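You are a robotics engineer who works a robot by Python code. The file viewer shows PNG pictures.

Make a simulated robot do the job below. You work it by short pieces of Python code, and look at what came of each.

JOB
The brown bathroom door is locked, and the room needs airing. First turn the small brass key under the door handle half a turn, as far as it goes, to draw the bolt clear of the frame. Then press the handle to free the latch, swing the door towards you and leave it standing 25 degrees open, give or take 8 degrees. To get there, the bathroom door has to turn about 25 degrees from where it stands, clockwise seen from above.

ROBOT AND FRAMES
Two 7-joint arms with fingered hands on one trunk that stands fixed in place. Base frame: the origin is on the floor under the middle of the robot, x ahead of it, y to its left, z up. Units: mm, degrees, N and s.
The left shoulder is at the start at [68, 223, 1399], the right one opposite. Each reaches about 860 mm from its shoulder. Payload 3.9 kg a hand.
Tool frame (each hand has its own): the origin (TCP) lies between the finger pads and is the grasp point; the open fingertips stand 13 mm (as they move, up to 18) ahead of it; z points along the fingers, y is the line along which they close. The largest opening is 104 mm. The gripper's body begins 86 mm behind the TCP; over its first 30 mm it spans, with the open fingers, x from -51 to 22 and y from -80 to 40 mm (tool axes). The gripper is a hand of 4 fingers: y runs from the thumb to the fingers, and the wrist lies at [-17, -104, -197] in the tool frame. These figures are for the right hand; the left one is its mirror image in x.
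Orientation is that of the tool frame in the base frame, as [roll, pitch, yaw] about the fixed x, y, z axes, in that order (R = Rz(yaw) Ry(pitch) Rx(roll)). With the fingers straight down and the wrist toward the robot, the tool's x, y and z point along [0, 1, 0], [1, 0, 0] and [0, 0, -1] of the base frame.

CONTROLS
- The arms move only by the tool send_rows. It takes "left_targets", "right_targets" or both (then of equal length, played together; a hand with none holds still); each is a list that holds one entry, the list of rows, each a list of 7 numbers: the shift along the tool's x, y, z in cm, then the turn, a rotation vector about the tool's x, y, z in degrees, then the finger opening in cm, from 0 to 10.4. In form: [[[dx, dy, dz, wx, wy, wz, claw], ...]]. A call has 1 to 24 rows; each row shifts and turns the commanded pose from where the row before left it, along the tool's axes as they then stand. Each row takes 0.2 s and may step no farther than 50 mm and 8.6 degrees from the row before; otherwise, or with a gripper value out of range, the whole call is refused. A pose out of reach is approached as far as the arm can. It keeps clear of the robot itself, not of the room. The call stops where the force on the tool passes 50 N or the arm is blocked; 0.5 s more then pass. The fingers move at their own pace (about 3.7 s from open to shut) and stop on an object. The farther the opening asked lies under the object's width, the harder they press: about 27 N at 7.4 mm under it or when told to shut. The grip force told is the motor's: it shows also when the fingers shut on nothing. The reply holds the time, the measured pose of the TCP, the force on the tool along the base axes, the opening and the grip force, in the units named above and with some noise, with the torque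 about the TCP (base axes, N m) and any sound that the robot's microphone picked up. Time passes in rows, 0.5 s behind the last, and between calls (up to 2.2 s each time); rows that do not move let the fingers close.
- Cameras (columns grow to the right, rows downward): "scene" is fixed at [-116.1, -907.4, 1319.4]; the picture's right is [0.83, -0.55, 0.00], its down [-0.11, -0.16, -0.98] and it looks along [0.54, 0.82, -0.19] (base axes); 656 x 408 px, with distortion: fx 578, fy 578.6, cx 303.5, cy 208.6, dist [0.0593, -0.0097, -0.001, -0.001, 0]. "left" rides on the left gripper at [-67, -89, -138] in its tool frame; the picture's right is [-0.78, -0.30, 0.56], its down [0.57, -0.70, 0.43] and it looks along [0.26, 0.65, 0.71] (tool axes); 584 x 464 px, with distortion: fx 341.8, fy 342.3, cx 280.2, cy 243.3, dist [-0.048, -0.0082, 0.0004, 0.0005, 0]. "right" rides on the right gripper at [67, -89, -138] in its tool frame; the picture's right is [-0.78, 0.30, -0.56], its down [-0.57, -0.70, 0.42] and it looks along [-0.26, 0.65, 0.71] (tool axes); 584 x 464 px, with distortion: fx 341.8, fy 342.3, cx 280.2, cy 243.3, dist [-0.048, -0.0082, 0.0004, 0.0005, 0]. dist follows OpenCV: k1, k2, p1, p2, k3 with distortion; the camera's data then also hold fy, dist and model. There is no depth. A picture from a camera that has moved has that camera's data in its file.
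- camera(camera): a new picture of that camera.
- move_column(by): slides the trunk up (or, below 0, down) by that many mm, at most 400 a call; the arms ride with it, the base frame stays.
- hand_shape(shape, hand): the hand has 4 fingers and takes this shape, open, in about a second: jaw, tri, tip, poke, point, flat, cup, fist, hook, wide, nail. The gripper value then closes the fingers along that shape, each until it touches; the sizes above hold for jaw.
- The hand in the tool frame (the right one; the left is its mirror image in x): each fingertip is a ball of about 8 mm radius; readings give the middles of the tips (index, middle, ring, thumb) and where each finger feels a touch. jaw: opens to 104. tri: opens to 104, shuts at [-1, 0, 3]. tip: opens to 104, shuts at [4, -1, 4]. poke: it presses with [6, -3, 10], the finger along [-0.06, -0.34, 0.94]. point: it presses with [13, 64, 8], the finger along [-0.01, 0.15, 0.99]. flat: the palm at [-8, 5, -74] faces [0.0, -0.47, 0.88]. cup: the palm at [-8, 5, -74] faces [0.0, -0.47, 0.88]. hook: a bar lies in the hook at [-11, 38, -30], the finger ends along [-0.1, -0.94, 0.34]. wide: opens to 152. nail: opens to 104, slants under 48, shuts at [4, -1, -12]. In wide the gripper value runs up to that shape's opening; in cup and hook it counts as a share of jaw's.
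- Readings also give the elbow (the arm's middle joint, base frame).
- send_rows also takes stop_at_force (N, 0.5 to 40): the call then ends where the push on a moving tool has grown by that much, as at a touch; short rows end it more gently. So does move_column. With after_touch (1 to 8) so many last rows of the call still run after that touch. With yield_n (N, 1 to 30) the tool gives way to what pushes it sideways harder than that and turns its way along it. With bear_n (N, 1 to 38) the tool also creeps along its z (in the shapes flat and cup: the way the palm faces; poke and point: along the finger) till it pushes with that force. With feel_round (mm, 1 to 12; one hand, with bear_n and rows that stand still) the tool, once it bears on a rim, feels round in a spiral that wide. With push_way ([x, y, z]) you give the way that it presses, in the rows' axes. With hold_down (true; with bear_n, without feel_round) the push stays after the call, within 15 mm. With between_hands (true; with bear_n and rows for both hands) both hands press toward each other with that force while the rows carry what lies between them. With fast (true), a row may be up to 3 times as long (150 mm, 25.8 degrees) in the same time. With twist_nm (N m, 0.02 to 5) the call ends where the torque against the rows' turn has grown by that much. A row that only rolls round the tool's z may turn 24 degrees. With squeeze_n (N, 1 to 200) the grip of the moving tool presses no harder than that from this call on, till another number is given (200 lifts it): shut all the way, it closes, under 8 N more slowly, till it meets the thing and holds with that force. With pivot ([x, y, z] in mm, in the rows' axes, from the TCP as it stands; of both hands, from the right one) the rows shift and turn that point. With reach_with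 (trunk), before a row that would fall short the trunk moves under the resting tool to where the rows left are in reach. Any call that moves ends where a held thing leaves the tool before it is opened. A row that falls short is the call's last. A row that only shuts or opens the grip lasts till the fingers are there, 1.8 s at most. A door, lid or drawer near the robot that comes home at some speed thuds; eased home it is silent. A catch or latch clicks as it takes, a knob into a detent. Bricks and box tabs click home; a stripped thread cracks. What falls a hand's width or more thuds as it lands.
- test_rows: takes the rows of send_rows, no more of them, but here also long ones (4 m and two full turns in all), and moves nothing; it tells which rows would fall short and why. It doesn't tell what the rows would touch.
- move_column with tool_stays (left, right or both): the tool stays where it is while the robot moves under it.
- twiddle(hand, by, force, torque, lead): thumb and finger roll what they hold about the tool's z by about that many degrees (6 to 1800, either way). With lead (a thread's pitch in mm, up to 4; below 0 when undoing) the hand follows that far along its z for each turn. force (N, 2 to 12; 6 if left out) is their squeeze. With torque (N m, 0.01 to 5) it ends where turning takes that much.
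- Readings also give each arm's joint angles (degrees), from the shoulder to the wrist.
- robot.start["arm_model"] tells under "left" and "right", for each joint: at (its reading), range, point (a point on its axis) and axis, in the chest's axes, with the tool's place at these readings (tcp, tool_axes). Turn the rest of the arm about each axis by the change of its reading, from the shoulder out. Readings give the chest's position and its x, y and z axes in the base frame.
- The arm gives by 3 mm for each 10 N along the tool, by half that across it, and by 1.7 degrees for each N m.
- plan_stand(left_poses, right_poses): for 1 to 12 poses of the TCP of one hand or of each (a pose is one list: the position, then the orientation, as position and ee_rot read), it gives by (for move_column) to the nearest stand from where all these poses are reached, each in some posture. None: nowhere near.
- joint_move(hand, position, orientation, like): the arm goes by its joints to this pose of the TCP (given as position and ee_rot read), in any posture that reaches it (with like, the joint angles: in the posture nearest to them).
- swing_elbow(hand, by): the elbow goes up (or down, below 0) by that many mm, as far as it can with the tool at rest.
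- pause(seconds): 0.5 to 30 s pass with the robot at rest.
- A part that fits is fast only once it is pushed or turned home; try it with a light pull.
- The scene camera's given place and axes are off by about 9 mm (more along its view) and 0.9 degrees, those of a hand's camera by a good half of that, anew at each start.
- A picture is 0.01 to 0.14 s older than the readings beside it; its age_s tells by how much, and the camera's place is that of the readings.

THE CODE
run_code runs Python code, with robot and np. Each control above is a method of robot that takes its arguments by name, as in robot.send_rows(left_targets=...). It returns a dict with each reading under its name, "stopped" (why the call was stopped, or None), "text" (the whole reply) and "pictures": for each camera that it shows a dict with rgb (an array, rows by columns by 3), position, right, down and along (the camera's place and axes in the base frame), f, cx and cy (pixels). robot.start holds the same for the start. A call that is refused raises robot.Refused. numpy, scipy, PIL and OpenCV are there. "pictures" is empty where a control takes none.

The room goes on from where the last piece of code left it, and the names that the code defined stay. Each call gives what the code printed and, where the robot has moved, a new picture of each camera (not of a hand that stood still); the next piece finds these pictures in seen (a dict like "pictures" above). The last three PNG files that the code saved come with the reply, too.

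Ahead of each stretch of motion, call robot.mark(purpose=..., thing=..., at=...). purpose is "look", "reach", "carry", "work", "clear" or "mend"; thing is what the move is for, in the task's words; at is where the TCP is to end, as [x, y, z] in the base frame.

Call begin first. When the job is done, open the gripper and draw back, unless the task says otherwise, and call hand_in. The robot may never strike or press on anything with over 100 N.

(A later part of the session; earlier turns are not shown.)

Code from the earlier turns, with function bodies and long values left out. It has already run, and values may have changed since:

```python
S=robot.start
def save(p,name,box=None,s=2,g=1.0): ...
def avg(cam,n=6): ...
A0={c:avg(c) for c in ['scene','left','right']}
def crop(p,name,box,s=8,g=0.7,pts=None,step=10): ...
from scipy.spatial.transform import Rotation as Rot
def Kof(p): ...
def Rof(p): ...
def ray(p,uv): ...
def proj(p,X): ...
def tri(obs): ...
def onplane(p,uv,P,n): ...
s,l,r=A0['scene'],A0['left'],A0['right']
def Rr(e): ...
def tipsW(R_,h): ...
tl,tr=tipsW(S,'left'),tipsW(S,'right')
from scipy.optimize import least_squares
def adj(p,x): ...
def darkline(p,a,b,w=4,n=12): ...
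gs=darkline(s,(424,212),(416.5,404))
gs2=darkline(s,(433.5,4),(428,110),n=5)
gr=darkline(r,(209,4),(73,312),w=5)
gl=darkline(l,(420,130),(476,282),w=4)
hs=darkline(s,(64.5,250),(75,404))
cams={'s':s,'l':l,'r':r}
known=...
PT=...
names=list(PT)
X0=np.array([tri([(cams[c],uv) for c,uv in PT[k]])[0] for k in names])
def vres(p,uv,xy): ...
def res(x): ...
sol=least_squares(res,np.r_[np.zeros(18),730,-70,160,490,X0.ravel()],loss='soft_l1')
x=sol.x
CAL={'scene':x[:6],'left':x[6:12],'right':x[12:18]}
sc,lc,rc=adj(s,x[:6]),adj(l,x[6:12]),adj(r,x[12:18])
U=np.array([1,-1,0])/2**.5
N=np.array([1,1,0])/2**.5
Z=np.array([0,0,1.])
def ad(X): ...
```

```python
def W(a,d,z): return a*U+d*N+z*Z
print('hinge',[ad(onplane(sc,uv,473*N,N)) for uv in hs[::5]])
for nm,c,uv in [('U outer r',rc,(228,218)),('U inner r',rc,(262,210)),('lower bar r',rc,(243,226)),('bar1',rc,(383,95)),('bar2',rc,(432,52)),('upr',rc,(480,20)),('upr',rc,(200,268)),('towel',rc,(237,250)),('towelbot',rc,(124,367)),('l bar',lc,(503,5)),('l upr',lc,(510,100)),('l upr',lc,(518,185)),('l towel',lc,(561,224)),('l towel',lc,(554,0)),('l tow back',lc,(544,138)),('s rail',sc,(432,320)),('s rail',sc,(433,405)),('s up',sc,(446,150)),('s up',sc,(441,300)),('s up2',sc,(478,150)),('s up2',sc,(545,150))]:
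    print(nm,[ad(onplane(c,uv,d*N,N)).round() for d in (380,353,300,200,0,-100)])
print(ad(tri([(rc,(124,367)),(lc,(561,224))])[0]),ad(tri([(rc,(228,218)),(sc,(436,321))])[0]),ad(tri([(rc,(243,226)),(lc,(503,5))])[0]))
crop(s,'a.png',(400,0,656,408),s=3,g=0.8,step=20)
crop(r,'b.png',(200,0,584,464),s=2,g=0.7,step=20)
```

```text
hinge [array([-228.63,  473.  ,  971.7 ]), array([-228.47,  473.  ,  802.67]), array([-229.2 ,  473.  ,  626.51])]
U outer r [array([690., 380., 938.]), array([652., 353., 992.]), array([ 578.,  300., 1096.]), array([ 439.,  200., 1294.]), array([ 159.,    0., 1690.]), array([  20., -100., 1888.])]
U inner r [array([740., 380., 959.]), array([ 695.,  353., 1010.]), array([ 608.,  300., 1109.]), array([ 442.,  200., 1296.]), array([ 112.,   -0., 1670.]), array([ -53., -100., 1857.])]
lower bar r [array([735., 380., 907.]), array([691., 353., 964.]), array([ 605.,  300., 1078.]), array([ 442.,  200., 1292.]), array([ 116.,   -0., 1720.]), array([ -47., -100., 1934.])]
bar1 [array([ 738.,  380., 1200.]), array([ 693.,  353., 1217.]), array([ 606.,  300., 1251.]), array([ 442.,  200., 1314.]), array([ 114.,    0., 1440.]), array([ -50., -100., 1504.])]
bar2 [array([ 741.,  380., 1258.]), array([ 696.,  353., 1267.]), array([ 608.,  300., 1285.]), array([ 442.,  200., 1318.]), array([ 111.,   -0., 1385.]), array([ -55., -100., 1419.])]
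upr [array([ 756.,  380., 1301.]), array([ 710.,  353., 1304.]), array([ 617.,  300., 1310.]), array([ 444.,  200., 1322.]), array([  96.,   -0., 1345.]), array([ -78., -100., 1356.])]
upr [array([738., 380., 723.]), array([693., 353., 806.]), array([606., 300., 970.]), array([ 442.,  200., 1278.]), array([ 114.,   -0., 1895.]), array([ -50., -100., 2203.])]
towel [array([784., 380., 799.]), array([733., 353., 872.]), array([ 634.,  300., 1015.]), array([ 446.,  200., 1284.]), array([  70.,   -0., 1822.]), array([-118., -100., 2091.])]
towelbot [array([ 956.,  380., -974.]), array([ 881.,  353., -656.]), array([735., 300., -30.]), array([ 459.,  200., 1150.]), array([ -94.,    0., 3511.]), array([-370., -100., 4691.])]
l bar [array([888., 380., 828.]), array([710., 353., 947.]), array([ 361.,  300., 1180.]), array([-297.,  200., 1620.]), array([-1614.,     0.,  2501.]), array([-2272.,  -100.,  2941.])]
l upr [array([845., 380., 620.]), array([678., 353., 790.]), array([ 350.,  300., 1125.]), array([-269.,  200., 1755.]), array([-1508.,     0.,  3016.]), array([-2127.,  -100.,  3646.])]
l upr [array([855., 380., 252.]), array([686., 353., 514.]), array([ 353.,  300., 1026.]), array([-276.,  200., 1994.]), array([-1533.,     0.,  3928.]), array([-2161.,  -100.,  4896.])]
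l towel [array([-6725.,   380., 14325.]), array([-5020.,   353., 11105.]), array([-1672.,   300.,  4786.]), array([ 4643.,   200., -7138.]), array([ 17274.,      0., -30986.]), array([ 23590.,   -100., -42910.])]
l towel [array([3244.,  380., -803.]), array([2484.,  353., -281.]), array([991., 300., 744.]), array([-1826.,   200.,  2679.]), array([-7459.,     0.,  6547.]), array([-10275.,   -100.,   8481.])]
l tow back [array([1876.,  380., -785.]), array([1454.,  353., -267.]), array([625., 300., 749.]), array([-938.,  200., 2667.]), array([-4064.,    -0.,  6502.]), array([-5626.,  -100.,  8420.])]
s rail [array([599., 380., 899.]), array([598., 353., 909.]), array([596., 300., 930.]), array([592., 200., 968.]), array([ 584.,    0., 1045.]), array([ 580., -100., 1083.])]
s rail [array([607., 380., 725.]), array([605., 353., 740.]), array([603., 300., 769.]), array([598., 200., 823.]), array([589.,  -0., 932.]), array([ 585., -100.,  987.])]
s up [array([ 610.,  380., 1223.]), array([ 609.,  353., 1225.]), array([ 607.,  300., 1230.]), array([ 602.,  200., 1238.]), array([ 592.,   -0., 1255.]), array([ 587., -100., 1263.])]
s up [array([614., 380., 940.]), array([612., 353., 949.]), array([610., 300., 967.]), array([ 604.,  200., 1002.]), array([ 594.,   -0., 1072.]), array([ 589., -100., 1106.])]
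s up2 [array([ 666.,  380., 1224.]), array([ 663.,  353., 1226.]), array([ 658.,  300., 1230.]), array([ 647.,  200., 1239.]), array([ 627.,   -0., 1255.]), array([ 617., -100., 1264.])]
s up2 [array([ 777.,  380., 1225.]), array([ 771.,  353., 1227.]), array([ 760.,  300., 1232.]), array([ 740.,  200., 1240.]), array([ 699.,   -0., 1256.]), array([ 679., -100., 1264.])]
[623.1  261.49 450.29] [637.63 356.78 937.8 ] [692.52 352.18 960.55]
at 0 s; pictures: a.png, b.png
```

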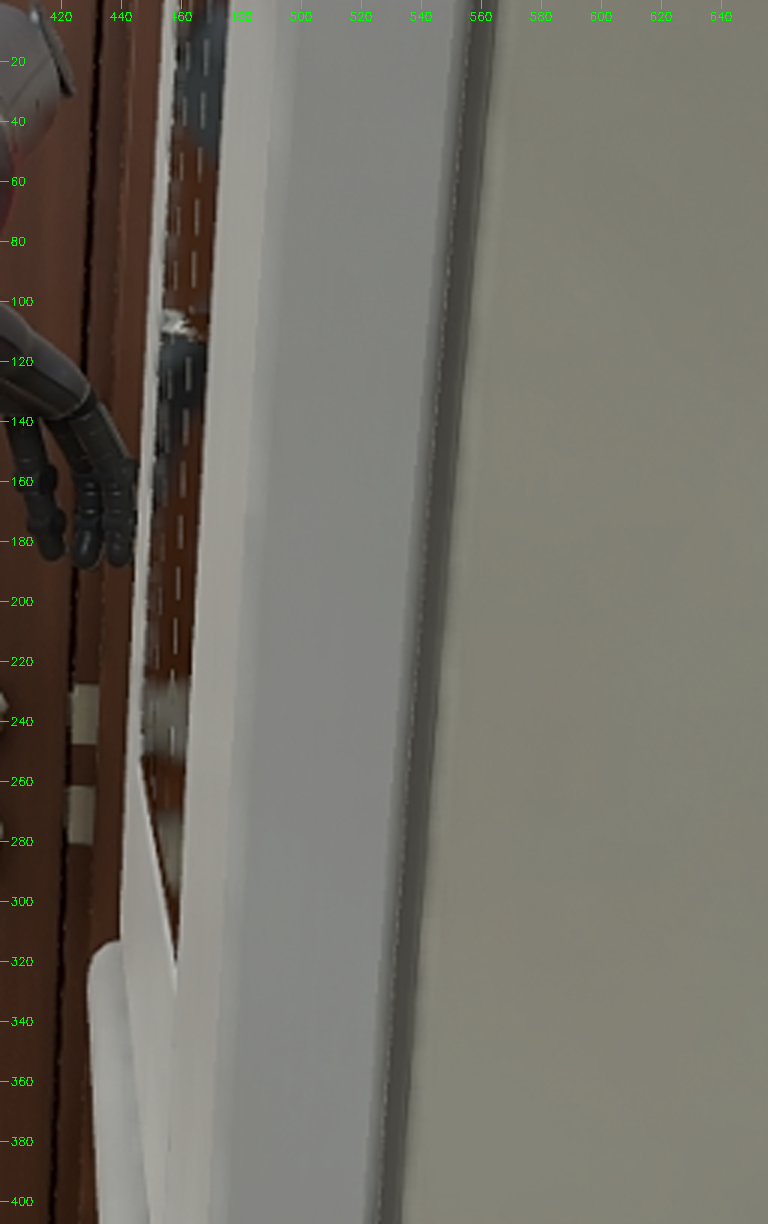

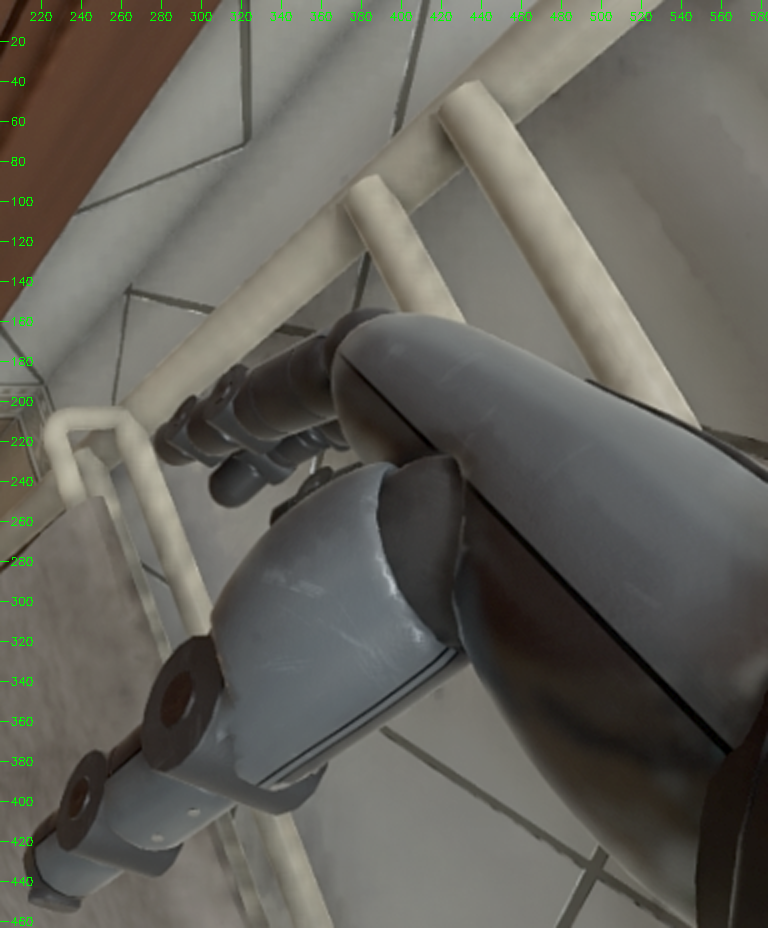

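```python
AM=S['arm_model']
def fk(h,q,ch=1398.3):
    m=AM[h];R=np.eye(3);t=np.zeros(3);pts=[]
    for i in range(7):
        p=np.array(m['point'][i]);a=np.array(m['axis'][i]);a=a/np.linalg.norm(a)
        pts.append(R@p+t)
        Ri=Rot.from_rotvec(a*np.radians(q[i]-m['at'][i])).as_matrix()
        t=t+R@(p-Ri@p);R=R@Ri
    o=np.array([0,0,ch])
    return R@np.array(m['tcp'])+t+o,R@np.array(m['tool_axes']).T,np.array(pts)+o
def ik(h,P,R,q0,ch=1398.3,w=0.02):
    rg=np.array(AM[h]['range'])
    def f(q):
        p,Rq,_=fk(h,q,ch)
        return np.r_[p-P,3*np.degrees(Rot.from_matrix(R.T@Rq).as_rotvec()),w*(q-q0)]
    so=least_squares(f,np.clip(q0,rg[:,0]+.01,rg[:,1]-.01),bounds=(rg[:,0],rg[:,1]))
    return so.x,np.linalg.norm(so.fun[:6])
def RV(ax,deg): return Rot.from_rotvec(np.array(ax,float)*np.radians(deg)).as_matrix()
def Rkey(phi,tilt=20):
    # phi: CCW angle seen by robot; phi=0: y=+U
    return RV(-N,phi)@np.array([Z,U,N]).T@RV([1,0,0],tilt)
print(Rkey(0)@np.array([-17,-104,-197])@np.array([U,N,Z]).T)
def interp(P0,R0,P1,R1,n):
    rv=Rot.from_matrix(R0.T@R1).as_rotvec()
    return [(P0+(P1-P0)*t,R0@Rot.from_rotvec(rv*t).as_matrix()) for t in np.arange(1,n+1)/n]
qR=np.array(S['right_joint angles']);PR=np.array(S['right_position']);RR=Rr(S['right_ee_rot'])
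for dz in (-80,-200):
  for ph0 in (0,180):
    ch=1398.3+dz;q=qR.copy();print('dz',dz,'ph0',ph0,np.degrees(Rot.from_matrix(RR.T@Rkey(ph0)).magnitude()))
    for P,R in interp(PR+dz*Z,RR,W(512,370,954),Rkey(ph0),12): q,e=ik('right',P,R,q,ch)
    for ph in range(0,191,10):
        q,e=ik('right',W(512,422,954),Rkey(ph0+ph),q,ch)
        if ph%30==0: pts=fk('right',q,ch)[2];print(ph,q.round(),round(e,1),ad(pts[3]).round(),ad(pts[5]).round())
```

```text
[ -30.35 -220.69  -17.  ]
dz -80 ph0 0 92.66395253188006
0 [   8.    8.  -12.   72.  -90.   14. -172.] 43.7 [ 282.  -81. 1038.] [ 468.  204. 1002.]
30 [  34.   35.  -58.   54. -132.  -40. -110.] 0.0 [ 425.  -69. 1124.] [494. 202. 924.]
60 [  35.   34.  -57.   50. -141.  -48. -131.] 0.0 [ 427.  -59. 1127.] [511. 202. 919.]
90 [  38.   34.  -57.   49. -150.  -54. -152.] 0.0 [ 432.  -53. 1135.] [529. 202. 923.]
120 [  38.   36.  -55.   52. -162.  -53. -172.] 0.0 [ 437.  -57. 1140.] [542. 202. 936.]
150 [  53.   41.  -74.   50. -164.  -54. -172.] 58.1 [ 471.  -28. 1202.] [592. 218. 991.]
180 [  78.   47. -101.   69. -164.  -30. -172.] 111.5 [ 493.   -1. 1311.] [ 569.  255. 1091.]
dz -80 ph0 180 135.27706927509644
0 [  78.   47. -101.   69. -164.  -30. -172.] 111.5 [ 493.   -1. 1311.] [ 569.  255. 1091.]
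30 [ 107.   26. -132.   87. -164.   18. -172.] 135.5 [ 418.  108. 1411.] [ 426.  295. 1119.]
60 [ 109.    0. -147.   88. -164.   50. -172.] 119.2 [ 321.  179. 1379.] [ 356.  271. 1047.]
90 [ 112.   -2. -147.   94. -164.   58. -172.] 135.3 [ 304.  184. 1388.] [ 334.  251. 1049.]
120 [ 121.   -7. -147.  104. -164.   60. -172.] 188.7 [ 266.  188. 1418.] [ 316.  227. 1077.]
150 [ 149.  -23. -147.  118. -164.   41. -172.] 232.0 [ 129.  169. 1456.] [ 304.  206. 1159.]
180 [ 153.  -23. -147.  120. -164.   38. -172.] 294.1 [ 118.  161. 1465.] [ 308.  204. 1179.]
dz -200 ph0 0 92.66395253188006
0 [   9.    7.   -7.   83.  -90.   19. -172.] 8.5 [280. -76. 918.] [478. 201. 950.]
30 [  32.   47.  -51.   79. -119.  -26. -122.] 0.0 [ 453. -120. 1037.] [494. 202. 924.]
60 [  35.   48.  -52.   77. -132.  -32. -137.] 0.0 [ 459. -114. 1046.] [511. 202. 919.]
90 [  37.   49.  -52.   76. -143.  -37. -153.] 0.0 [ 466. -110. 1057.] [529. 202. 923.]
120 [  40.   51.  -53.   78. -155.  -38. -170.] 0.0 [ 474. -109. 1071.] [542. 202. 936.]
150 [  54.   59.  -66.   80. -164.  -35. -172.] 37.6 [ 499.  -97. 1135.] [570. 208. 988.]
180 [  87.   62.  -99.   88. -164.  -22. -172.] 87.4 [ 504.  -56. 1254.] [ 552.  235. 1072.]
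dz -200 ph0 180 135.27706927509644
0 [  87.   62.  -99.   88. -164.  -22. -172.] 87.4 [ 504.  -56. 1254.] [ 552.  235. 1072.]
30 [ 119.   42. -129.  100. -164.   11. -172.] 117.4 [ 433.   40. 1368.] [ 445.  271. 1110.]
60 [ 127.    4. -147.  103. -164.   51. -168.] 111.3 [ 291.  164. 1347.] [ 360.  261. 1021.]
90 [ 130.   -1. -147.  108. -164.   59. -172.] 112.2 [ 266.  171. 1347.] [ 339.  240. 1015.]
120 [ 154.  -23. -147.  120. -159.   49. -172.] 144.9 [ 115.  159. 1347.] [ 307.  204. 1063.]
150 [ 160.  -23. -147.  123. -164.   43. -172.] 188.4 [  96.  146. 1359.] [ 312.  200. 1094.]
180 [ 164.  -23. -147.  125. -164.   40. -172.] 253.1 [  85.  137. 1365.] [ 314.  196. 1112.]
at 0 s; pictures: none, as the robot has not moved
```

```python
def mkrows(P0,R0,poses,claw):
    rows=[];cl=np.broadcast_to(claw,(len(poses),))
    for (P,R),c in zip(poses,cl):
        rows.append([float(v) for v in np.r_[R0.T@(P-P0)/10,np.degrees(Rot.from_matrix(R0.T@R).as_rotvec()),c]]);P0,R0=P,R
    return rows
K=W(512.4,422,954.3)
for dz in (-80,-200,-300):
    o=-dz*Z
    poses=[(W(480,300,1060)+o*.7,Rkey(0)),(W(500,330,1000)+o,Rkey(-90)),(W(512,370,954)+o,Rkey(-180)),(K+o,Rkey(-180))]+[(K+o,Rkey(p)) for p in range(-150,31,30)]
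    t=robot.test_rows(right_targets=[mkrows(PR,RR,poses,4)])
    print(dz,t['text'])
print(t)
```

```text
-80 every row is in reach
right fingertips at the last pose, as now bent (base frame): [[707.0, -77.0, 1073.0], [716.0, -84.0, 1053.0], [722.0, -96.0, 1033.0], [613.0, -43.0, 1007.0]]
-200 every row is in reach
right fingertips at the last pose, as now bent (base frame): [[707.0, -77.0, 1193.0], [716.0, -84.0, 1173.0], [722.0, -96.0, 1153.0], [613.0, -43.0, 1127.0]]
-300 every row is in reach
right fingertips at the last pose, as now bent (base frame): [[707.0, -77.0, 1293.0], [716.0, -84.0, 1273.0], [722.0, -96.0, 1253.0], [613.0, -43.0, 1227.0]]
{'stopped': None, 'text': 'every row is in reach\nright fingertips at the last pose, as now bent (base frame): [[707.0, -77.0, 1293.0], [716.0, -84.0, 1273.0], [722.0, -96.0, 1253.0], [613.0, -43.0, 1227.0]]', 'every row is in reach': '', 'right fingertips at the last pose, as now bent (base frame)': [[707.0, -77.0, 1293.0], [716.0, -84.0, 1273.0], [722.0, -96.0, 1253.0], [613.0, -43.0, 1227.0]], 'pictures': {}}
at 0 s; pictures: scene
```

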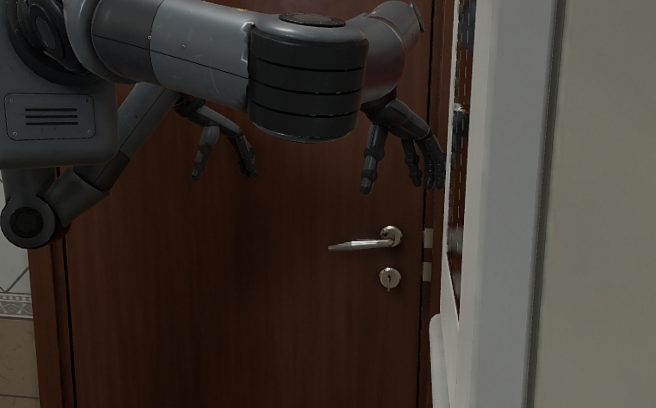

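```python
def ikn(h,P,R,q0,ch):
    rg=np.array(AM[h]['range']);mid=rg.mean(1);half=(rg[:,1]-rg[:,0])/2
    def f(q):
        p,Rq,_=fk(h,q,ch)
        return np.r_[p-P,3*np.degrees(Rot.from_matrix(R.T@Rq).as_rotvec()),0.02*(q-q0),0.02*np.clip(np.abs(q-mid)-(half-20),0,None)]
    so=least_squares(f,np.clip(q0,rg[:,0]+.01,rg[:,1]-.01),bounds=(rg[:,0],rg[:,1]))
    return so.x,np.linalg.norm(so.fun[:6])
for dz in (-80,-200):
    ch=1398.3+dz;q=qR.copy();print('dz',dz)
    for i,(P,R) in enumerate(interp(PR+dz*Z,RR,W(512,370,954),Rkey(180),20)):
        q,e=ikn('right',P,R,q,ch)
        if i%4==3: pts=fk('right',q,ch)[2];print(' app',q.round(),round(e,1),ad(pts[3]).round(),ad(pts[5]).round())
    o=-dz*Z
    poses=[(W(512,370,954)+o,Rkey(-180)),(K+o,Rkey(-180))]+[(K+o,Rkey(p)) for p in range(-150,151,30)]
    print(robot.test_rows(right_targets=[mkrows(PR,RR,poses,4)])['text'])
    q=qR.copy()
    path=interp(PR+dz*Z,RR,W(490,300,1020),Rkey(-60),16)+interp(W(490,300,1020),Rkey(-60),W(512,370,954),Rkey(180),16)+[(K,Rkey(p)) for p in np.arange(-172.5,121,7.5)]
    for i,(P,R) in enumerate(path):
        q,e=ikn('right',P,R,q,ch)
        if i%4==3: pts=fk('right',q,ch)[2];print(' alt',i,q.round(),round(e,1),ad(pts[3]).round(),ad(pts[5]).round())
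```

```text
dz -80
 app [  20.   72.  -23.  125. -143.   57. -146.] 0.0 [ 460. -231. 1240.] [ 431.  112. 1234.]
 app [  10.   64.  -23.  124. -164.   37. -162.] 0.0 [ 432. -240. 1189.] [ 424.  105. 1158.]
 app [  22.   70.  -40.  113. -164.   10. -172.] 28.2 [ 461. -220. 1226.] [ 469.  108. 1114.]
 app [  54.   71.  -75.   98. -164.  -11. -172.] 72.1 [ 500. -148. 1286.] [ 526.  142. 1099.]
 app [  77.   57. -102.   79. -164.  -29. -172.] 119.0 [ 505.  -47. 1325.] [ 570.  205. 1096.]
right hand would fall short: row 1, 2, 3, 4, 5, 6, 13 (row 1: joint 5, 7 at its end (1 is at the shoulder); short by 126.0 mm and 76.0 degrees; another posture of the arm reaches the last pose; with reach_with the robot looks for a place from which the rows are in reach)
right fingertips at the last pose, as now bent (base frame): [[640.0, -10.0, 1052.0], [649.0, -17.0, 1072.0], [654.0, -28.0, 1093.0], [682.0, -112.0, 1007.0]]
 alt 3 [  13.   65.   -9.  112. -114.   66. -127.] 0.0 [ 444. -234. 1203.] [ 509.   97. 1264.]
 alt 7 [   3.   53.   -5.  106. -106.   55. -117.] 0.0 [ 400. -239. 1145.] [ 526.   75. 1198.]
 alt 11 [  -5.   38.   -5.  102. -100.   43. -110.] 0.0 [ 336. -228. 1087.] [ 509.   66. 1116.]
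 alt 15 [ -10.   19.   -7.   97.  -91.   31. -108.] 0.0 [ 253. -193. 1044.] [ 460.   80. 1038.]
 alt 19 [ -6.  21.  -9.  92. -88.  38. -79.] 0.0 [ 278. -180. 1046.] [ 479.   97. 1034.]
 alt 23 [ -0.  21. -10.  84. -81.  45. -58.] 0.0 [ 295. -157. 1046.] [ 502.  115. 1022.]
 alt 27 [  5.  18. -11.  75. -71.  53. -39.] 0.0 [ 306. -128. 1046.] [ 525.  132. 1000.]
 alt 31 [ 11.  15. -10.  63. -61.  59. -22.] 0.0 [ 314.  -94. 1048.] [543. 150. 971.]
 alt 35 [ 16.  12. -13.  59. -70.  50. -45.] 0.0 [ 324.  -62. 1055.] [531. 202. 984.]
 alt 39 [ 14.  13. -13.  63. -78.  42. -66.] 0.0 [ 318.  -73. 1051.] [513. 202. 989.]
 alt 43 [ 12.  11. -13.  65. -83.  33. -93.] 0.0 [ 304.  -76. 1045.] [496. 202. 985.]
 alt 47 [  10.    5.   -8.   65.  -83.   27. -129.] 0.0 [ 278.  -65. 1039.] [482. 202. 973.]
 alt 51 [  10.  -10.   12.   62.  -90.   33. -172.] 2.7 [ 228.  -17. 1042.] [478. 201. 959.]
 alt 55 [   8.    8.  -12.   72.  -90.   14. -172.] 43.6 [ 283.  -81. 1039.] [ 468.  204. 1002.]
 alt 59 [  33.   35.  -57.   55. -133.  -40. -110.] 0.0 [ 424.  -70. 1123.] [494. 202. 924.]
 alt 63 [  35.   34.  -56.   50. -142.  -48. -130.] 0.0 [ 426.  -60. 1126.] [511. 202. 919.]
 alt 67 [  38.   35.  -60.   48. -147.  -54. -152.] 0.0 [ 434.  -51. 1138.] [529. 202. 923.]
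 alt 71 [  38.   36.  -55.   52. -162.  -53. -172.] 0.0 [ 438.  -57. 1140.] [542. 202. 936.]
dz -200
 app [  21.   74.  -20.  126. -140.   59. -147.] 0.0 [ 463. -231. 1129.] [ 431.  112. 1138.]
 app [  18.   73.  -25.  128. -158.   41. -156.] 0.0 [ 457. -237. 1120.] [ 424.  105. 1086.]
 app [  19.   73.  -31.  122. -164.   17. -172.] 10.3 [ 458. -234. 1117.] [ 453.  105. 1047.]
 app [  52.   80.  -65.  111. -164.   -5. -172.] 48.3 [ 493. -185. 1196.] [ 508.  130. 1053.]
 app [  86.   71.  -99.   97. -164.  -22. -172.] 92.9 [ 504. -104. 1263.] [ 553.  183. 1076.]
right hand would fall short: row 1, 2, 3, 4, 5, 6, 7, 13 (row 1: joint 5, 7 at its end (1 is at the shoulder); short by 78.0 mm and 61.0 degrees; another posture of the arm reaches the last pose; with reach_with the robot looks for a place from which the rows are in reach)
right fingertips at the last pose, as now bent (base frame): [[640.0, -10.0, 1172.0], [649.0, -17.0, 1192.0], [654.0, -28.0, 1213.0], [682.0, -112.0, 1127.0]]
 alt 3 [  16.   66.   -7.  112. -111.   69. -126.] 0.0 [ 450. -230. 1093.] [ 509.   97. 1174.]
 alt 7 [   7.   56.   -1.  110. -104.   61. -111.] 0.0 [ 417. -235. 1042.] [ 526.   75. 1138.]
 alt 11 [  -1.   44.    1.  111. -102.   51.  -95.] 0.0 [ 367. -230.  989.] [ 509.   66. 1086.]
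 alt 15 [  -6.   28.   -2.  113. -108.   38.  -74.] 0.0 [ 300. -208.  942.] [ 460.   80. 1038.]
 alt 19 [  -2.   25.   -2.  108. -104.   47.  -52.] 0.0 [ 305. -180.  934.] [ 479.   97. 1034.]
 alt 23 [  2.  21.  -1. 101. -96.  54. -33.] 0.0 [ 308. -152.  929.] [ 502.  115. 1022.]
 alt 27 [  6.  17.  -1.  92. -88.  58. -15.] 0.0 [ 308. -122.  926.] [ 525.  132. 1000.]
 alt 31 [ 10.  12.  -0.  83. -79.  61.   3.] 0.0 [305. -93. 925.] [543. 150. 971.]
 alt 35 [ 16.  13.  -5.  79. -89.  54. -19.] 0.0 [325. -68. 935.] [531. 202. 984.]
 alt 39 [ 14.  15.  -7.  83. -97.  48. -39.] 0.0 [330. -82. 935.] [513. 202. 989.]
 alt 43 [  13.   18.  -10.   85. -104.   39.  -59.] 0.0 [332. -95. 935.] [496. 202. 985.]
 alt 47 [  12.   20.  -13.   86. -107.   28.  -84.] 0.0 [ 336. -106.  937.] [482. 202. 973.]
 alt 51 [  11.   21.  -17.   84.  -96.   15. -123.] 0.0 [ 334. -109.  936.] [477. 202. 955.]
 alt 55 [   9.    7.   -7.   83.  -90.   19. -172.] 8.5 [281. -76. 918.] [479. 201. 950.]
 alt 59 [  33.   48.  -52.   79. -118.  -26. -122.] 0.0 [ 454. -119. 1039.] [494. 202. 924.]
 alt 63 [  35.   48.  -53.   77. -131.  -33. -137.] 0.0 [ 461. -113. 1048.] [511. 202. 919.]
 alt 67 [  38.   50.  -53.   76. -143.  -37. -153.] 0.0 [ 467. -109. 1059.] [529. 202. 923.]
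 alt 71 [  40.   52.  -53.   78. -155.  -38. -170.] 0.0 [ 475. -109. 1072.] [542. 202. 936.]
at 0 s; pictures: scene
```

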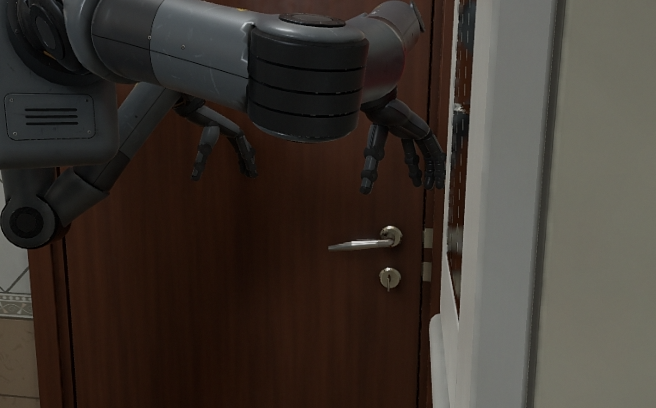

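```python
HP=np.array([[x_,y_,z_] for x_ in(-51,25) for y_,z_ in((-69,0),(75,0),(-80,-100),(55,-80))]+[[85,-105,-138],[85,-70,-150]],float)
def clear(poses):
    o=[]
    for P,R in poses:
        X=P+HP@R.T;w=P+R@np.array([-17,-104,-197])
        o.append([max((X@U).max(),w@U+50),(X@N).max(),X[:,2].min()])
    return np.array(o).round()
dz=-80;ch=1398.3+dz
Ppre=W(512.4,368,954.3)
qT,e=ikn('right',Ppre,Rkey(180),np.array([15,30,-25,63,-75,50,-10.]),ch);print(qT,e)
def approach(P0,R0,n=24):
    out=[];R00=fk('right',qR)[1];dv=Rot.from_matrix(R00.T@R0).as_rotvec()
    ts=np.linspace(0,1,401);Rs=[fk('right',qR+(qT-qR)*t)[1]@Rot.from_rotvec(dv*(1-t)).as_matrix() for t in ts]
    L=np.r_[0,np.cumsum([Rot.from_matrix(a.T@b).magnitude() for a,b in zip(Rs,Rs[1:])])]
    print('turn',np.degrees(L[-1]))
    C=W(480,300,975)
    for k in range(1,n+1):
        t=k/n;i=min(np.searchsorted(L,L[-1]*t),400)
        out.append(((1-t)**2*P0+2*t*(1-t)*C+t*t*Ppre,Rs[i]))
    out[-1]=(Ppre,Rkey(180))
    return out
app=approach(PR+dz*Z,RR,28)
print(clear(app)[::2].T)
HG=W(-229,470,0);HA=W(512.3,421,1038)
def hpose(press,door,ph=90,tilt=20,L=75,dd=8):
    Rp=RV(-N,press);Rd=RV(-Z,door)
    P=HA+Rp@(-L*U+dd*N)
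    return HG+Rd@(P-HG),Rd@Rp@Rkey(ph,tilt)
o=-dz*Z
for ph,tilt in((90,20),(90,35),(-90,20)):
    poses=[(P+o,R) for P,R in app[3::4]]+[(K+o,Rkey(p)) for p in (-180,-120,-60,10)]+[(K-50*N+o,Rkey(10))]
    poses+=[(P+o,R) for P,R in [hpose(0,0,ph,tilt,dd=-50),hpose(0,0,ph,tilt),hpose(30,0,ph,tilt),hpose(45,0,ph,tilt),hpose(45,4,ph,tilt),hpose(0,10,ph,tilt),hpose(0,20,ph,tilt),hpose(0,25,ph,tilt),hpose(0,25,ph,tilt,dd=-60)]]
    try: print(ph,tilt,len(poses),robot.test_rows(right_targets=[mkrows(PR,RR,poses,4)])['text'])
    except Exception as ex: print(ex)
```

```text
[ 10.51  16.7  -12.84  63.88 -57.75  57.16 -22.34] 0.006244981974149344
turn 232.86521980758667
[[ 614.  614.  611.  601.  609.  619.  629.  641.  644.  648.  642.  627.  605.  595.]
 [ 278.  285.  291.  296.  301.  306.  312.  319.  328.  338.  349.  361.  373.  387.]
 [1085. 1048. 1013.  980.  953.  933.  920.  915.  911.  902.  895.  896.  886.  872.]]
90 20 21 right hand would fall short: row 11, 12, 13, 14, 15, 16, 17, 18, 19, 20, 21 (row 11: joint 7 at its end (1 is at the shoulder); short by 0.0 mm and 41.0 degrees; another posture of the arm reaches the last pose; with reach_with the robot looks for a place from which the rows are in reach)
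right fingertips at the last pose, as now bent (base frame): [[314.0, -150.0, 1174.0], [323.0, -171.0, 1175.0], [327.0, -195.0, 1175.0], [278.0, -176.0, 1063.0]]
90 35 21 right hand would fall short: row 11, 12, 13, 14, 15, 16, 17, 18, 19, 20, 21 (row 11: joint 7 at its end (1 is at the shoulder); short by 0.0 mm and 41.0 degrees; another posture of the arm reaches the last pose; with reach_with the robot looks for a place from which the rows are in reach)
right fingertips at the last pose, as now bent (base frame): [[327.0, -146.0, 1166.0], [336.0, -167.0, 1166.0], [340.0, -191.0, 1168.0], [265.0, -181.0, 1070.0]]
-90 20 21 right hand would fall short: row 11, 12, 13 (row 11: joint 7 at its end (1 is at the shoulder); short by 0.0 mm and 41.0 degrees; another posture of the arm reaches the last pose; with reach_with the robot looks for a place from which the rows are in reach)
right fingertips at the last pose, as now bent (base frame): [[322.0, -173.0, 1065.0], [315.0, -151.0, 1065.0], [303.0, -129.0, 1064.0], [278.0, -176.0, 1177.0]]
at 0 s; pictures: scene
```

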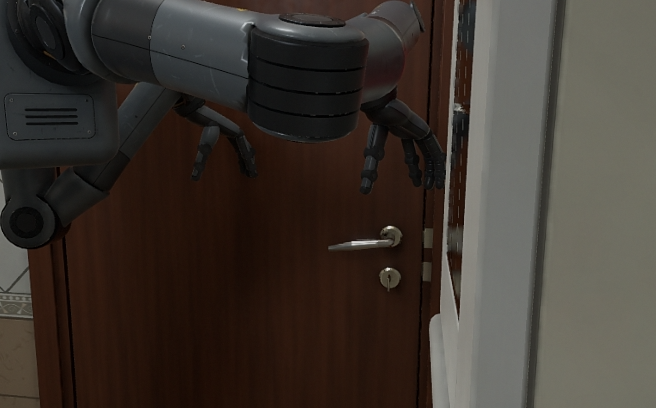

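```python
def approach(P0,R0,qT,n=24,C=W(410,290,975)):
    out=[];R00=fk('right',qR)[1];dv=Rot.from_matrix(R00.T@R0).as_rotvec()
    ts=np.linspace(0,1,1001);Rs=[fk('right',qR+(qT-qR)*t)[1]@Rot.from_rotvec(dv*(1-t)).as_matrix() for t in ts]
    L=np.r_[0,np.cumsum([Rot.from_matrix(a.T@b).magnitude() for a,b in zip(Rs,Rs[1:])])]
    print('turn',np.degrees(L[-1]))
    for k in range(1,n+1):
        t=k/n;i=min(np.searchsorted(L,L[-1]*t),1000)
        out.append(((1-t)**2*P0+2*t*(1-t)*C+t*t*Ppre,Rs[i]))
    out[-1]=(Ppre,Rkey(180))
    return out
for dz in (-160,-200,-250):
    ch=1398.3+dz;o=-dz*Z
    qT,e=ikn('right',Ppre,Rkey(180),np.array([15,35,-25,80,-100,50,20.]),ch);print(dz,qT,e)
    for st in (dz,0):
        app=approach(PR+st*Z,RR,qT,28)
        print(clear(app)[::2].T)
        poses=([(PR+o,RR)] if st==0 else [])+[(P+o,R) for P,R in app[1::2]]+[(K+o,Rkey(p)) for p in (-180,-120,-60,-20,0,30,90)]
        print(st,robot.test_rows(right_targets=[mkrows(PR,RR,poses,4)])['text'].split('\n')[0])
```

```text
-160 [  8.75  15.4   -5.37  77.87 -70.75  57.7   -5.64] 0.011574840876480993
turn 234.660820018735
[[ 610.  599.  589.  574.  572.  570.  584.  597.  602.  608.  608.  601.  589.  588.]
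 [ 277.  282.  286.  290.  294.  299.  305.  313.  322.  333.  345.  358.  372.  386.]
 [1012.  986.  960.  937.  917.  903.  896.  896.  899.  893.  891.  893.  888.  873.]]
-160 right hand would fall short: row 19, 20, 21 (row 19: joint 7 at its end (1 is at the shoulder); short by 2.0 mm and 14.0 degrees; another posture of the arm reaches the last pose; with reach_with the robot looks for a place from which the rows are in reach)
turn 234.660820018735
[[ 610.  599.  589.  574.  572.  570.  584.  597.  602.  608.  608.  601.  589.  588.]
 [ 277.  282.  286.  290.  294.  299.  305.  313.  322.  333.  345.  358.  372.  386.]
 [1161. 1114. 1068. 1027.  991.  962.  942.  931.  924.  910.  901.  899.  890.  874.]]
0 right hand would fall short: row 20, 21, 22 (row 20: joint 7 at its end (1 is at the shoulder); short by 0.0 mm and 15.0 degrees; another posture of the arm reaches the last pose; with reach_with the robot looks for a place from which the rows are in reach)
-200 [  9.34  17.98  -5.56  83.64 -71.96  55.96   1.37] 0.00937391678581819
turn 235.25620529412157
[[610. 599. 589. 573. 571. 566. 582. 594. 599. 606. 606. 600. 588. 588.]
 [277. 282. 286. 290. 294. 299. 305. 313. 322. 333. 345. 358. 372. 387.]
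 [975. 955. 934. 915. 899. 889. 885. 887. 894. 889. 888. 892. 888. 874.]]
-200 every row is in reach
turn 235.25620529412157
[[ 610.  599.  589.  573.  571.  566.  582.  594.  599.  606.  606.  600.  588.  588.]
 [ 277.  282.  286.  290.  294.  299.  305.  313.  322.  333.  345.  358.  372.  387.]
 [1161. 1114. 1069. 1027.  991.  962.  942.  930.  924.  910.  900.  898.  890.  874.]]
0 every row is in reach
-250 [ 11.13  21.4   -5.4   89.55 -73.41  54.19  10.11] 0.006825408969932815
turn 236.13746226996477
[[610. 598. 588. 573. 571. 563. 578. 591. 596. 602. 603. 597. 586. 587.]
 [277. 282. 286. 290. 293. 298. 305. 312. 322. 333. 346. 359. 373. 387.]
 [929. 915. 901. 887. 876. 870. 870. 876. 886. 884. 885. 890. 888. 874.]]
-250 every row is in reach
turn 236.13746226996477
[[ 610.  598.  588.  573.  571.  563.  578.  591.  596.  602.  603.  597.  586.  587.]
 [ 277.  282.  286.  290.  293.  298.  305.  312.  322.  333.  346.  359.  373.  387.]
 [1161. 1114. 1069. 1028.  991.  962.  942.  930.  925.  910.  900.  898.  891.  874.]]
0 every row is in reach
at 0 s; pictures: scene
```

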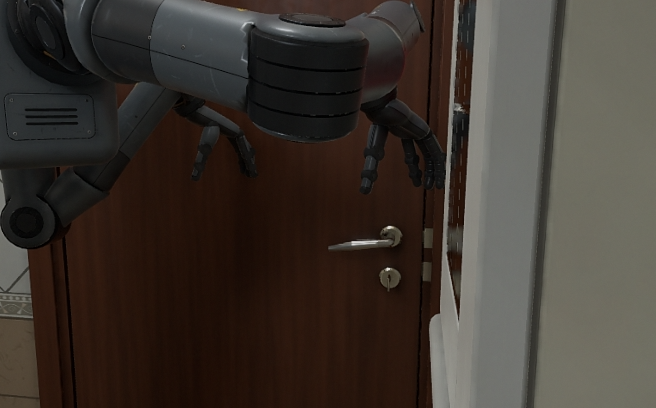

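```python
dz=-250;o=-dz*Z
app=approach(PR+dz*Z,RR,qT,29)
robot.mark(purpose='reach',thing='small brass key',at=K.tolist())
def show(t,h='right'):
    print('stopped',t['stopped'],'t',t['t'],'chest',t.get('chest position'))
    print({k[len(h)+1:]:v for k,v in t.items() if k.startswith(h)}, 'ad',ad(np.array(t[h+'_position'])))
    for k in t:
        if not k.startswith(('left','right','chest','trunk')) and k not in('t','text','stopped','pictures'): print(k,t[k])
t=robot.send_rows(right_targets=[mkrows(PR,RR,[(P+o,R) for P,R in app[:10]],np.linspace(9.8,5,10))]);show(t)
M1=t['pictures']
if not t['stopped']:
    t=robot.move_column(by=dz);show(t);show(t,'left')
```

```text
turn 236.13746226996477
stopped None t 2.5 chest [-0.2, -0.6, 1398.1]
{'position': [519.3, -148.6, 1206.3], 'ee_rot': [-122.2, -37.9, 16.9], 'contact_force': [0.6, 0.5, 0.0], 'torque': [-0.01, -0.01, 0.0], 'grip_width': 62.9, 'finger_force': 0.0, 'shape': 'jaw', 'fingertips': [[12.1, 54.3, 4.1], [-10.3, 32.3, 4.2], [-31.9, 34.2, 0.3], [-0.5, -32.9, 2.6]], 'joint angles': [10.4, 54.5, -4.0, 111.5, -103.3, 69.6, -90.6], 'elbow': [144.1, -457.1, 1238.0], "joints allow a turn about the tool's z of": [320.0, -50.0]} ad [ 472.28  262.12 1206.3 ]
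stopped None t 6.2 chest [-0.1, -0.0, 1149.0]
{'position': [519.0, -149.4, 956.0], 'ee_rot': [-122.4, -37.9, 17.3], 'contact_force': [-0.4, 0.1, 0.6], 'torque': [0.01, -0.04, 0.02], 'grip_width': 49.5, 'finger_force': 0.1, 'shape': 'jaw', 'fingertips': [[9.8, 32.8, 4.3], [-11.0, 32.6, 4.3], [-31.8, 33.7, 0.0], [-0.5, -32.9, 2.6]], 'joint angles': [10.4, 53.8, -3.6, 111.5, -103.9, 70.1, -90.9], 'elbow': [147.2, -453.7, 986.7]} ad [472.63 261.35 956.  ]
stopped None t 6.2 chest [-0.1, -0.0, 1149.0]
{'position': [402.4, 135.2, 923.2], 'ee_rot': [180.0, 0.0, 90.0], 'contact_force': [0.6, -0.6, -0.6], 'torque': [0.02, -0.01, 0.03], 'grip_width': 103.6, 'finger_force': 0.0, 'shape': 'jaw', 'fingertips': [[-12.0, 59.5, 3.9], [10.4, 59.5, 3.6], [34.5, 60.2, -0.4], [-0.4, -60.0, 0.5]], 'joint angles': [-4.7, -4.1, -31.8, 143.8, -23.5, -106.5, 14.5], 'elbow': [71.7, 187.3, 862.1]} ad [188.94 380.14 923.2 ]
at 6 s; pictures: scene, right, left
```

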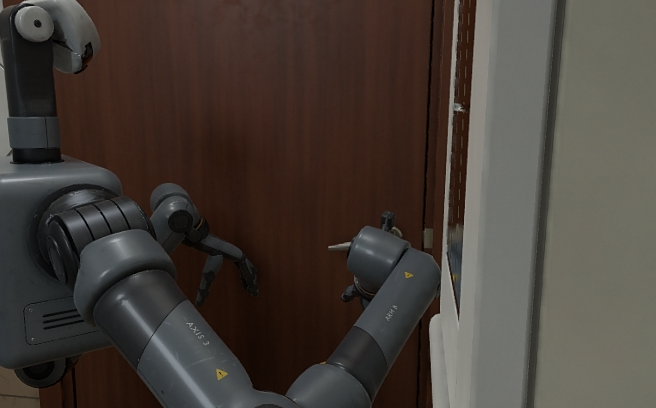

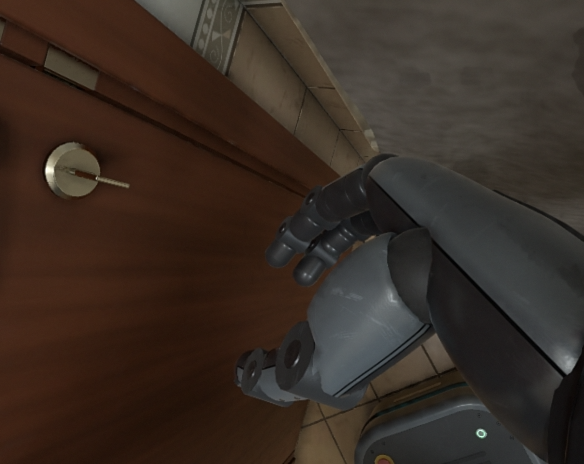

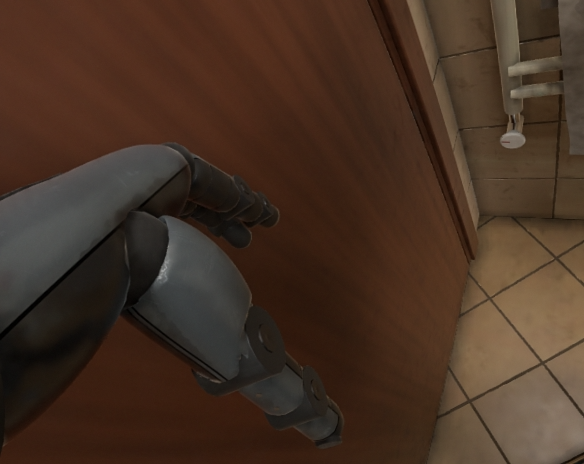

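```python
A1={c:avg(c,4) for c in ['scene','left','right']};T1=t
KT,KB=W(512.1,412,967.65),W(512.7,412,940.95)
r1=adj(A1['right'],CAL['right'])
crop(r1,'a.png',(30,125,150,215),pts=proj(r1,[KT,KB,W(512.4,463,954.3)]))
crop(r1,'c.png',(220,200,360,420),s=5,pts=proj(r1,tipsW(t,'right')))
m1=adj(M1['right'],CAL['right']);print(proj(m1,[KT,KB]))
crop(m1,'b.png',(0,0,584,464),s=2,pts=proj(m1,[KT,KB]),step=50)
poses=app[10::2]+[(K,Rkey(p)) for p in (-180,-120,-60,-20,0,30,90)]
print(robot.test_rows(right_targets=[mkrows(*app[9],poses,4)])['text'])
```

```text
Traceback (most recent call last):
  File "code14", line 7, in <module>
    m1=adj(M1['right'],CAL['right']);print(proj(m1,[KT,KB]))
           ~~^^^^^^^^^
KeyError: 'right'
at 6 s; pictures: a.png, c.png
```

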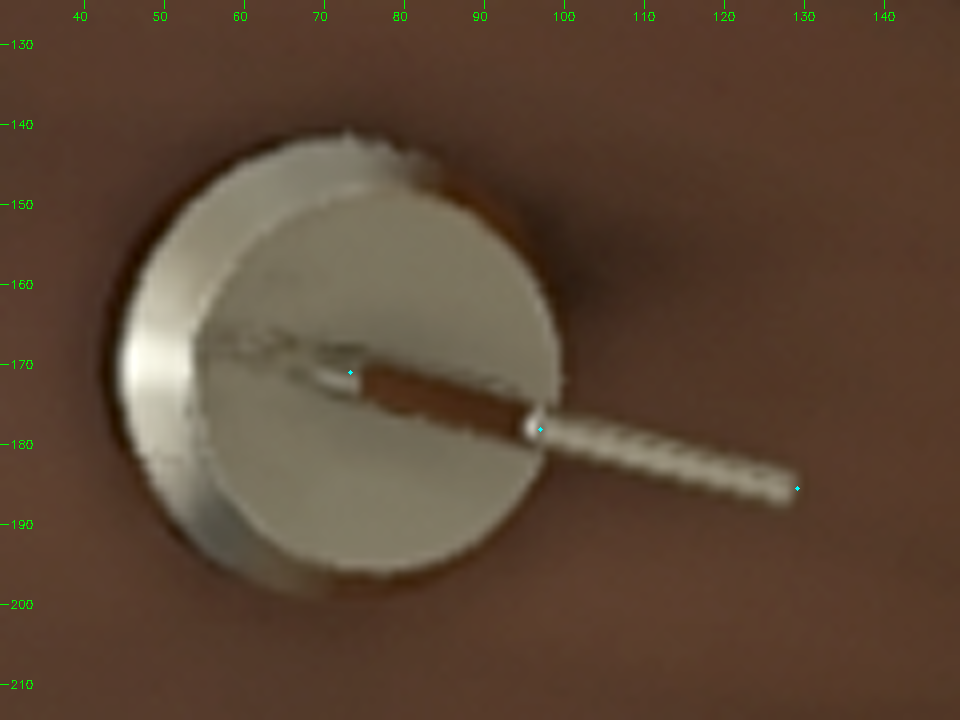

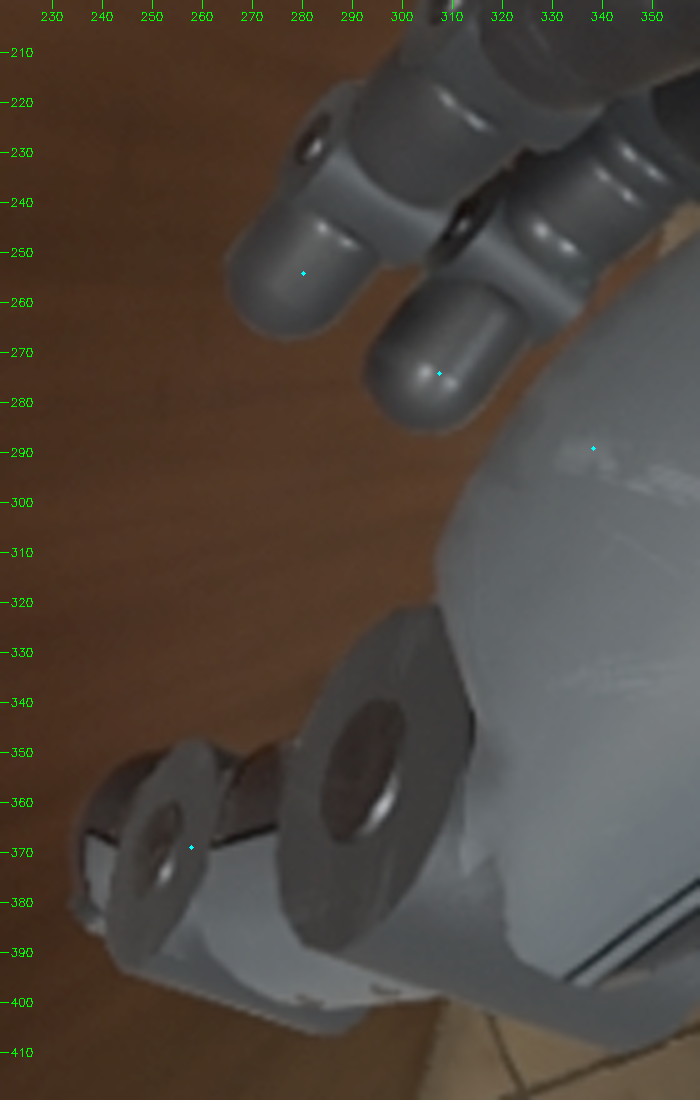

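```python
print('bow back',ad(onplane(r1,(74.5,172.3),KT,Z)))
poses=app[10::2]+[(K,Rkey(p)) for p in (-180,-120,-60,-20,0,30,90)]
tx=robot.test_rows(right_targets=[mkrows(*app[9],poses,4)])['text'];print(tx)
if tx.startswith('every'):
    t=robot.send_rows(right_targets=[mkrows(*app[9],app[10:],3.2)]);show(t)
    cmd=app[-1]
    A2={c:avg(c,4) for c in ['scene','right']};T2=t
    r2=adj(A2['right'],CAL['right'])
    pp=proj(r2,[KT,KB,W(512.4,463,954.3)]);print(pp)
    crop(r2,'a.png',(160,170,380,400),s=5,pts=np.vstack([pp,proj(r2,tipsW(t,'right'))]))
```

```text
bow back [511.94 438.87 967.65]
every row is in reach
right fingertips at the last pose, as now bent (base frame): [[665.0, -46.0, 985.0], [680.0, -61.0, 985.0], [692.0, -78.0, 986.0], [655.0, -70.0, 923.0]]
stopped None t 10.3 chest [0.5, 0.3, 1149.4]
{'position': [623.2, -100.5, 955.3], 'ee_rot': [118.9, 89.7, 144.2], 'contact_force': [-0.6, 0.5, -0.6], 'torque': [0.02, 0.02, -0.01], 'grip_width': 30.7, 'finger_force': 0.1, 'shape': 'jaw', 'fingertips': [[8.7, 24.2, 3.3], [-11.5, 24.7, 4.1], [-32.8, 23.3, 0.8], [-0.3, -23.7, 2.6]], 'joint angles': [11.4, 18.2, -2.5, 89.3, -77.2, 57.2, 11.4], 'elbow': [159.8, -308.7, 882.0], "joints allow a turn about the tool's z of": [70.0, -120.0]} ad [511.73 369.6  955.3 ]
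[[265.76 318.01]
 [230.82 296.65]
 [225.4  307.14]]
at 10 s; pictures: scene, right, a.png
```

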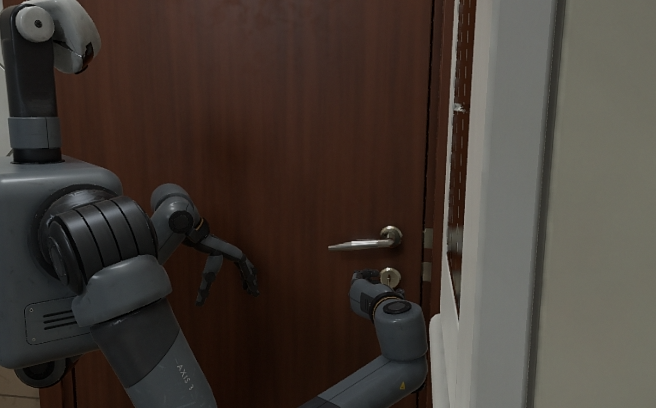

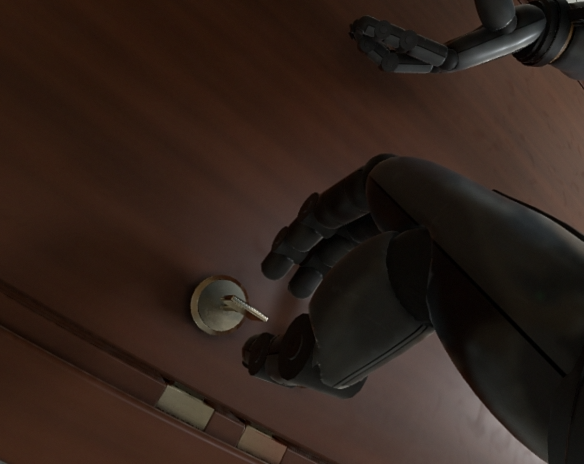

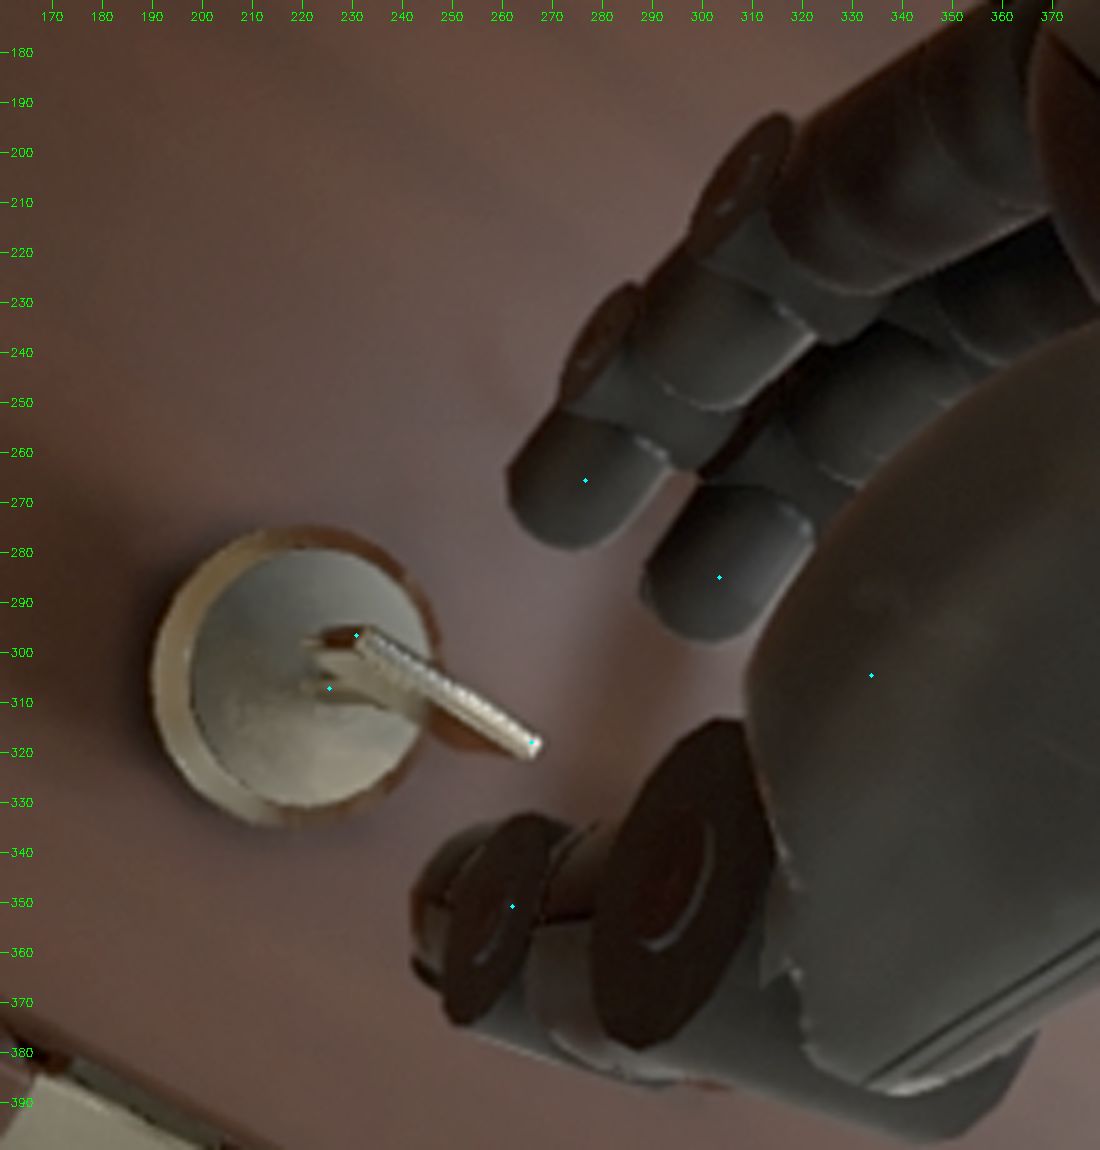

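```python
c=robot.camera(camera='right');print(c['text'])
print(ad(tri([(r1,(96.5,178)),(r2,(266.3,319.3)),(rc,(96,187.5)),(lc,(432.5,105))])[0]),ad(tri([(r1,(128.5,185.5)),(r2,(232,296.8)),(rc,(92.7,200)),(lc,(437.3,119))])[0]))
# camera mount from readings
ms=[]
for T,Aa in((S,A0),(T1,A1),(T2,A2)):
    R=Rr(T['right_ee_rot']);ms.append(np.r_[R.T@(Aa['right']['position']-T['right_position']),np.degrees(Rot.from_matrix(R.T@Rof(Aa['right'])).as_rotvec())])
print(np.array(ms))
print(np.degrees(Rot.from_matrix(cmd[1].T@Rr(t['right_ee_rot'])).as_rotvec()))
```

```text
taken
[512.19 411.92 968.11] [512.48 411.75 941.53]
[[  67.7   -88.96 -139.16  -36.03   46.92  139.86]
 [  68.08  -89.79 -138.01  -35.88   47.24  139.81]
 [  67.74  -89.13 -138.82  -35.95   46.98  139.86]]
[-0.3   0.15  0.26]
at 10 s; pictures: none, as the robot has not moved
```

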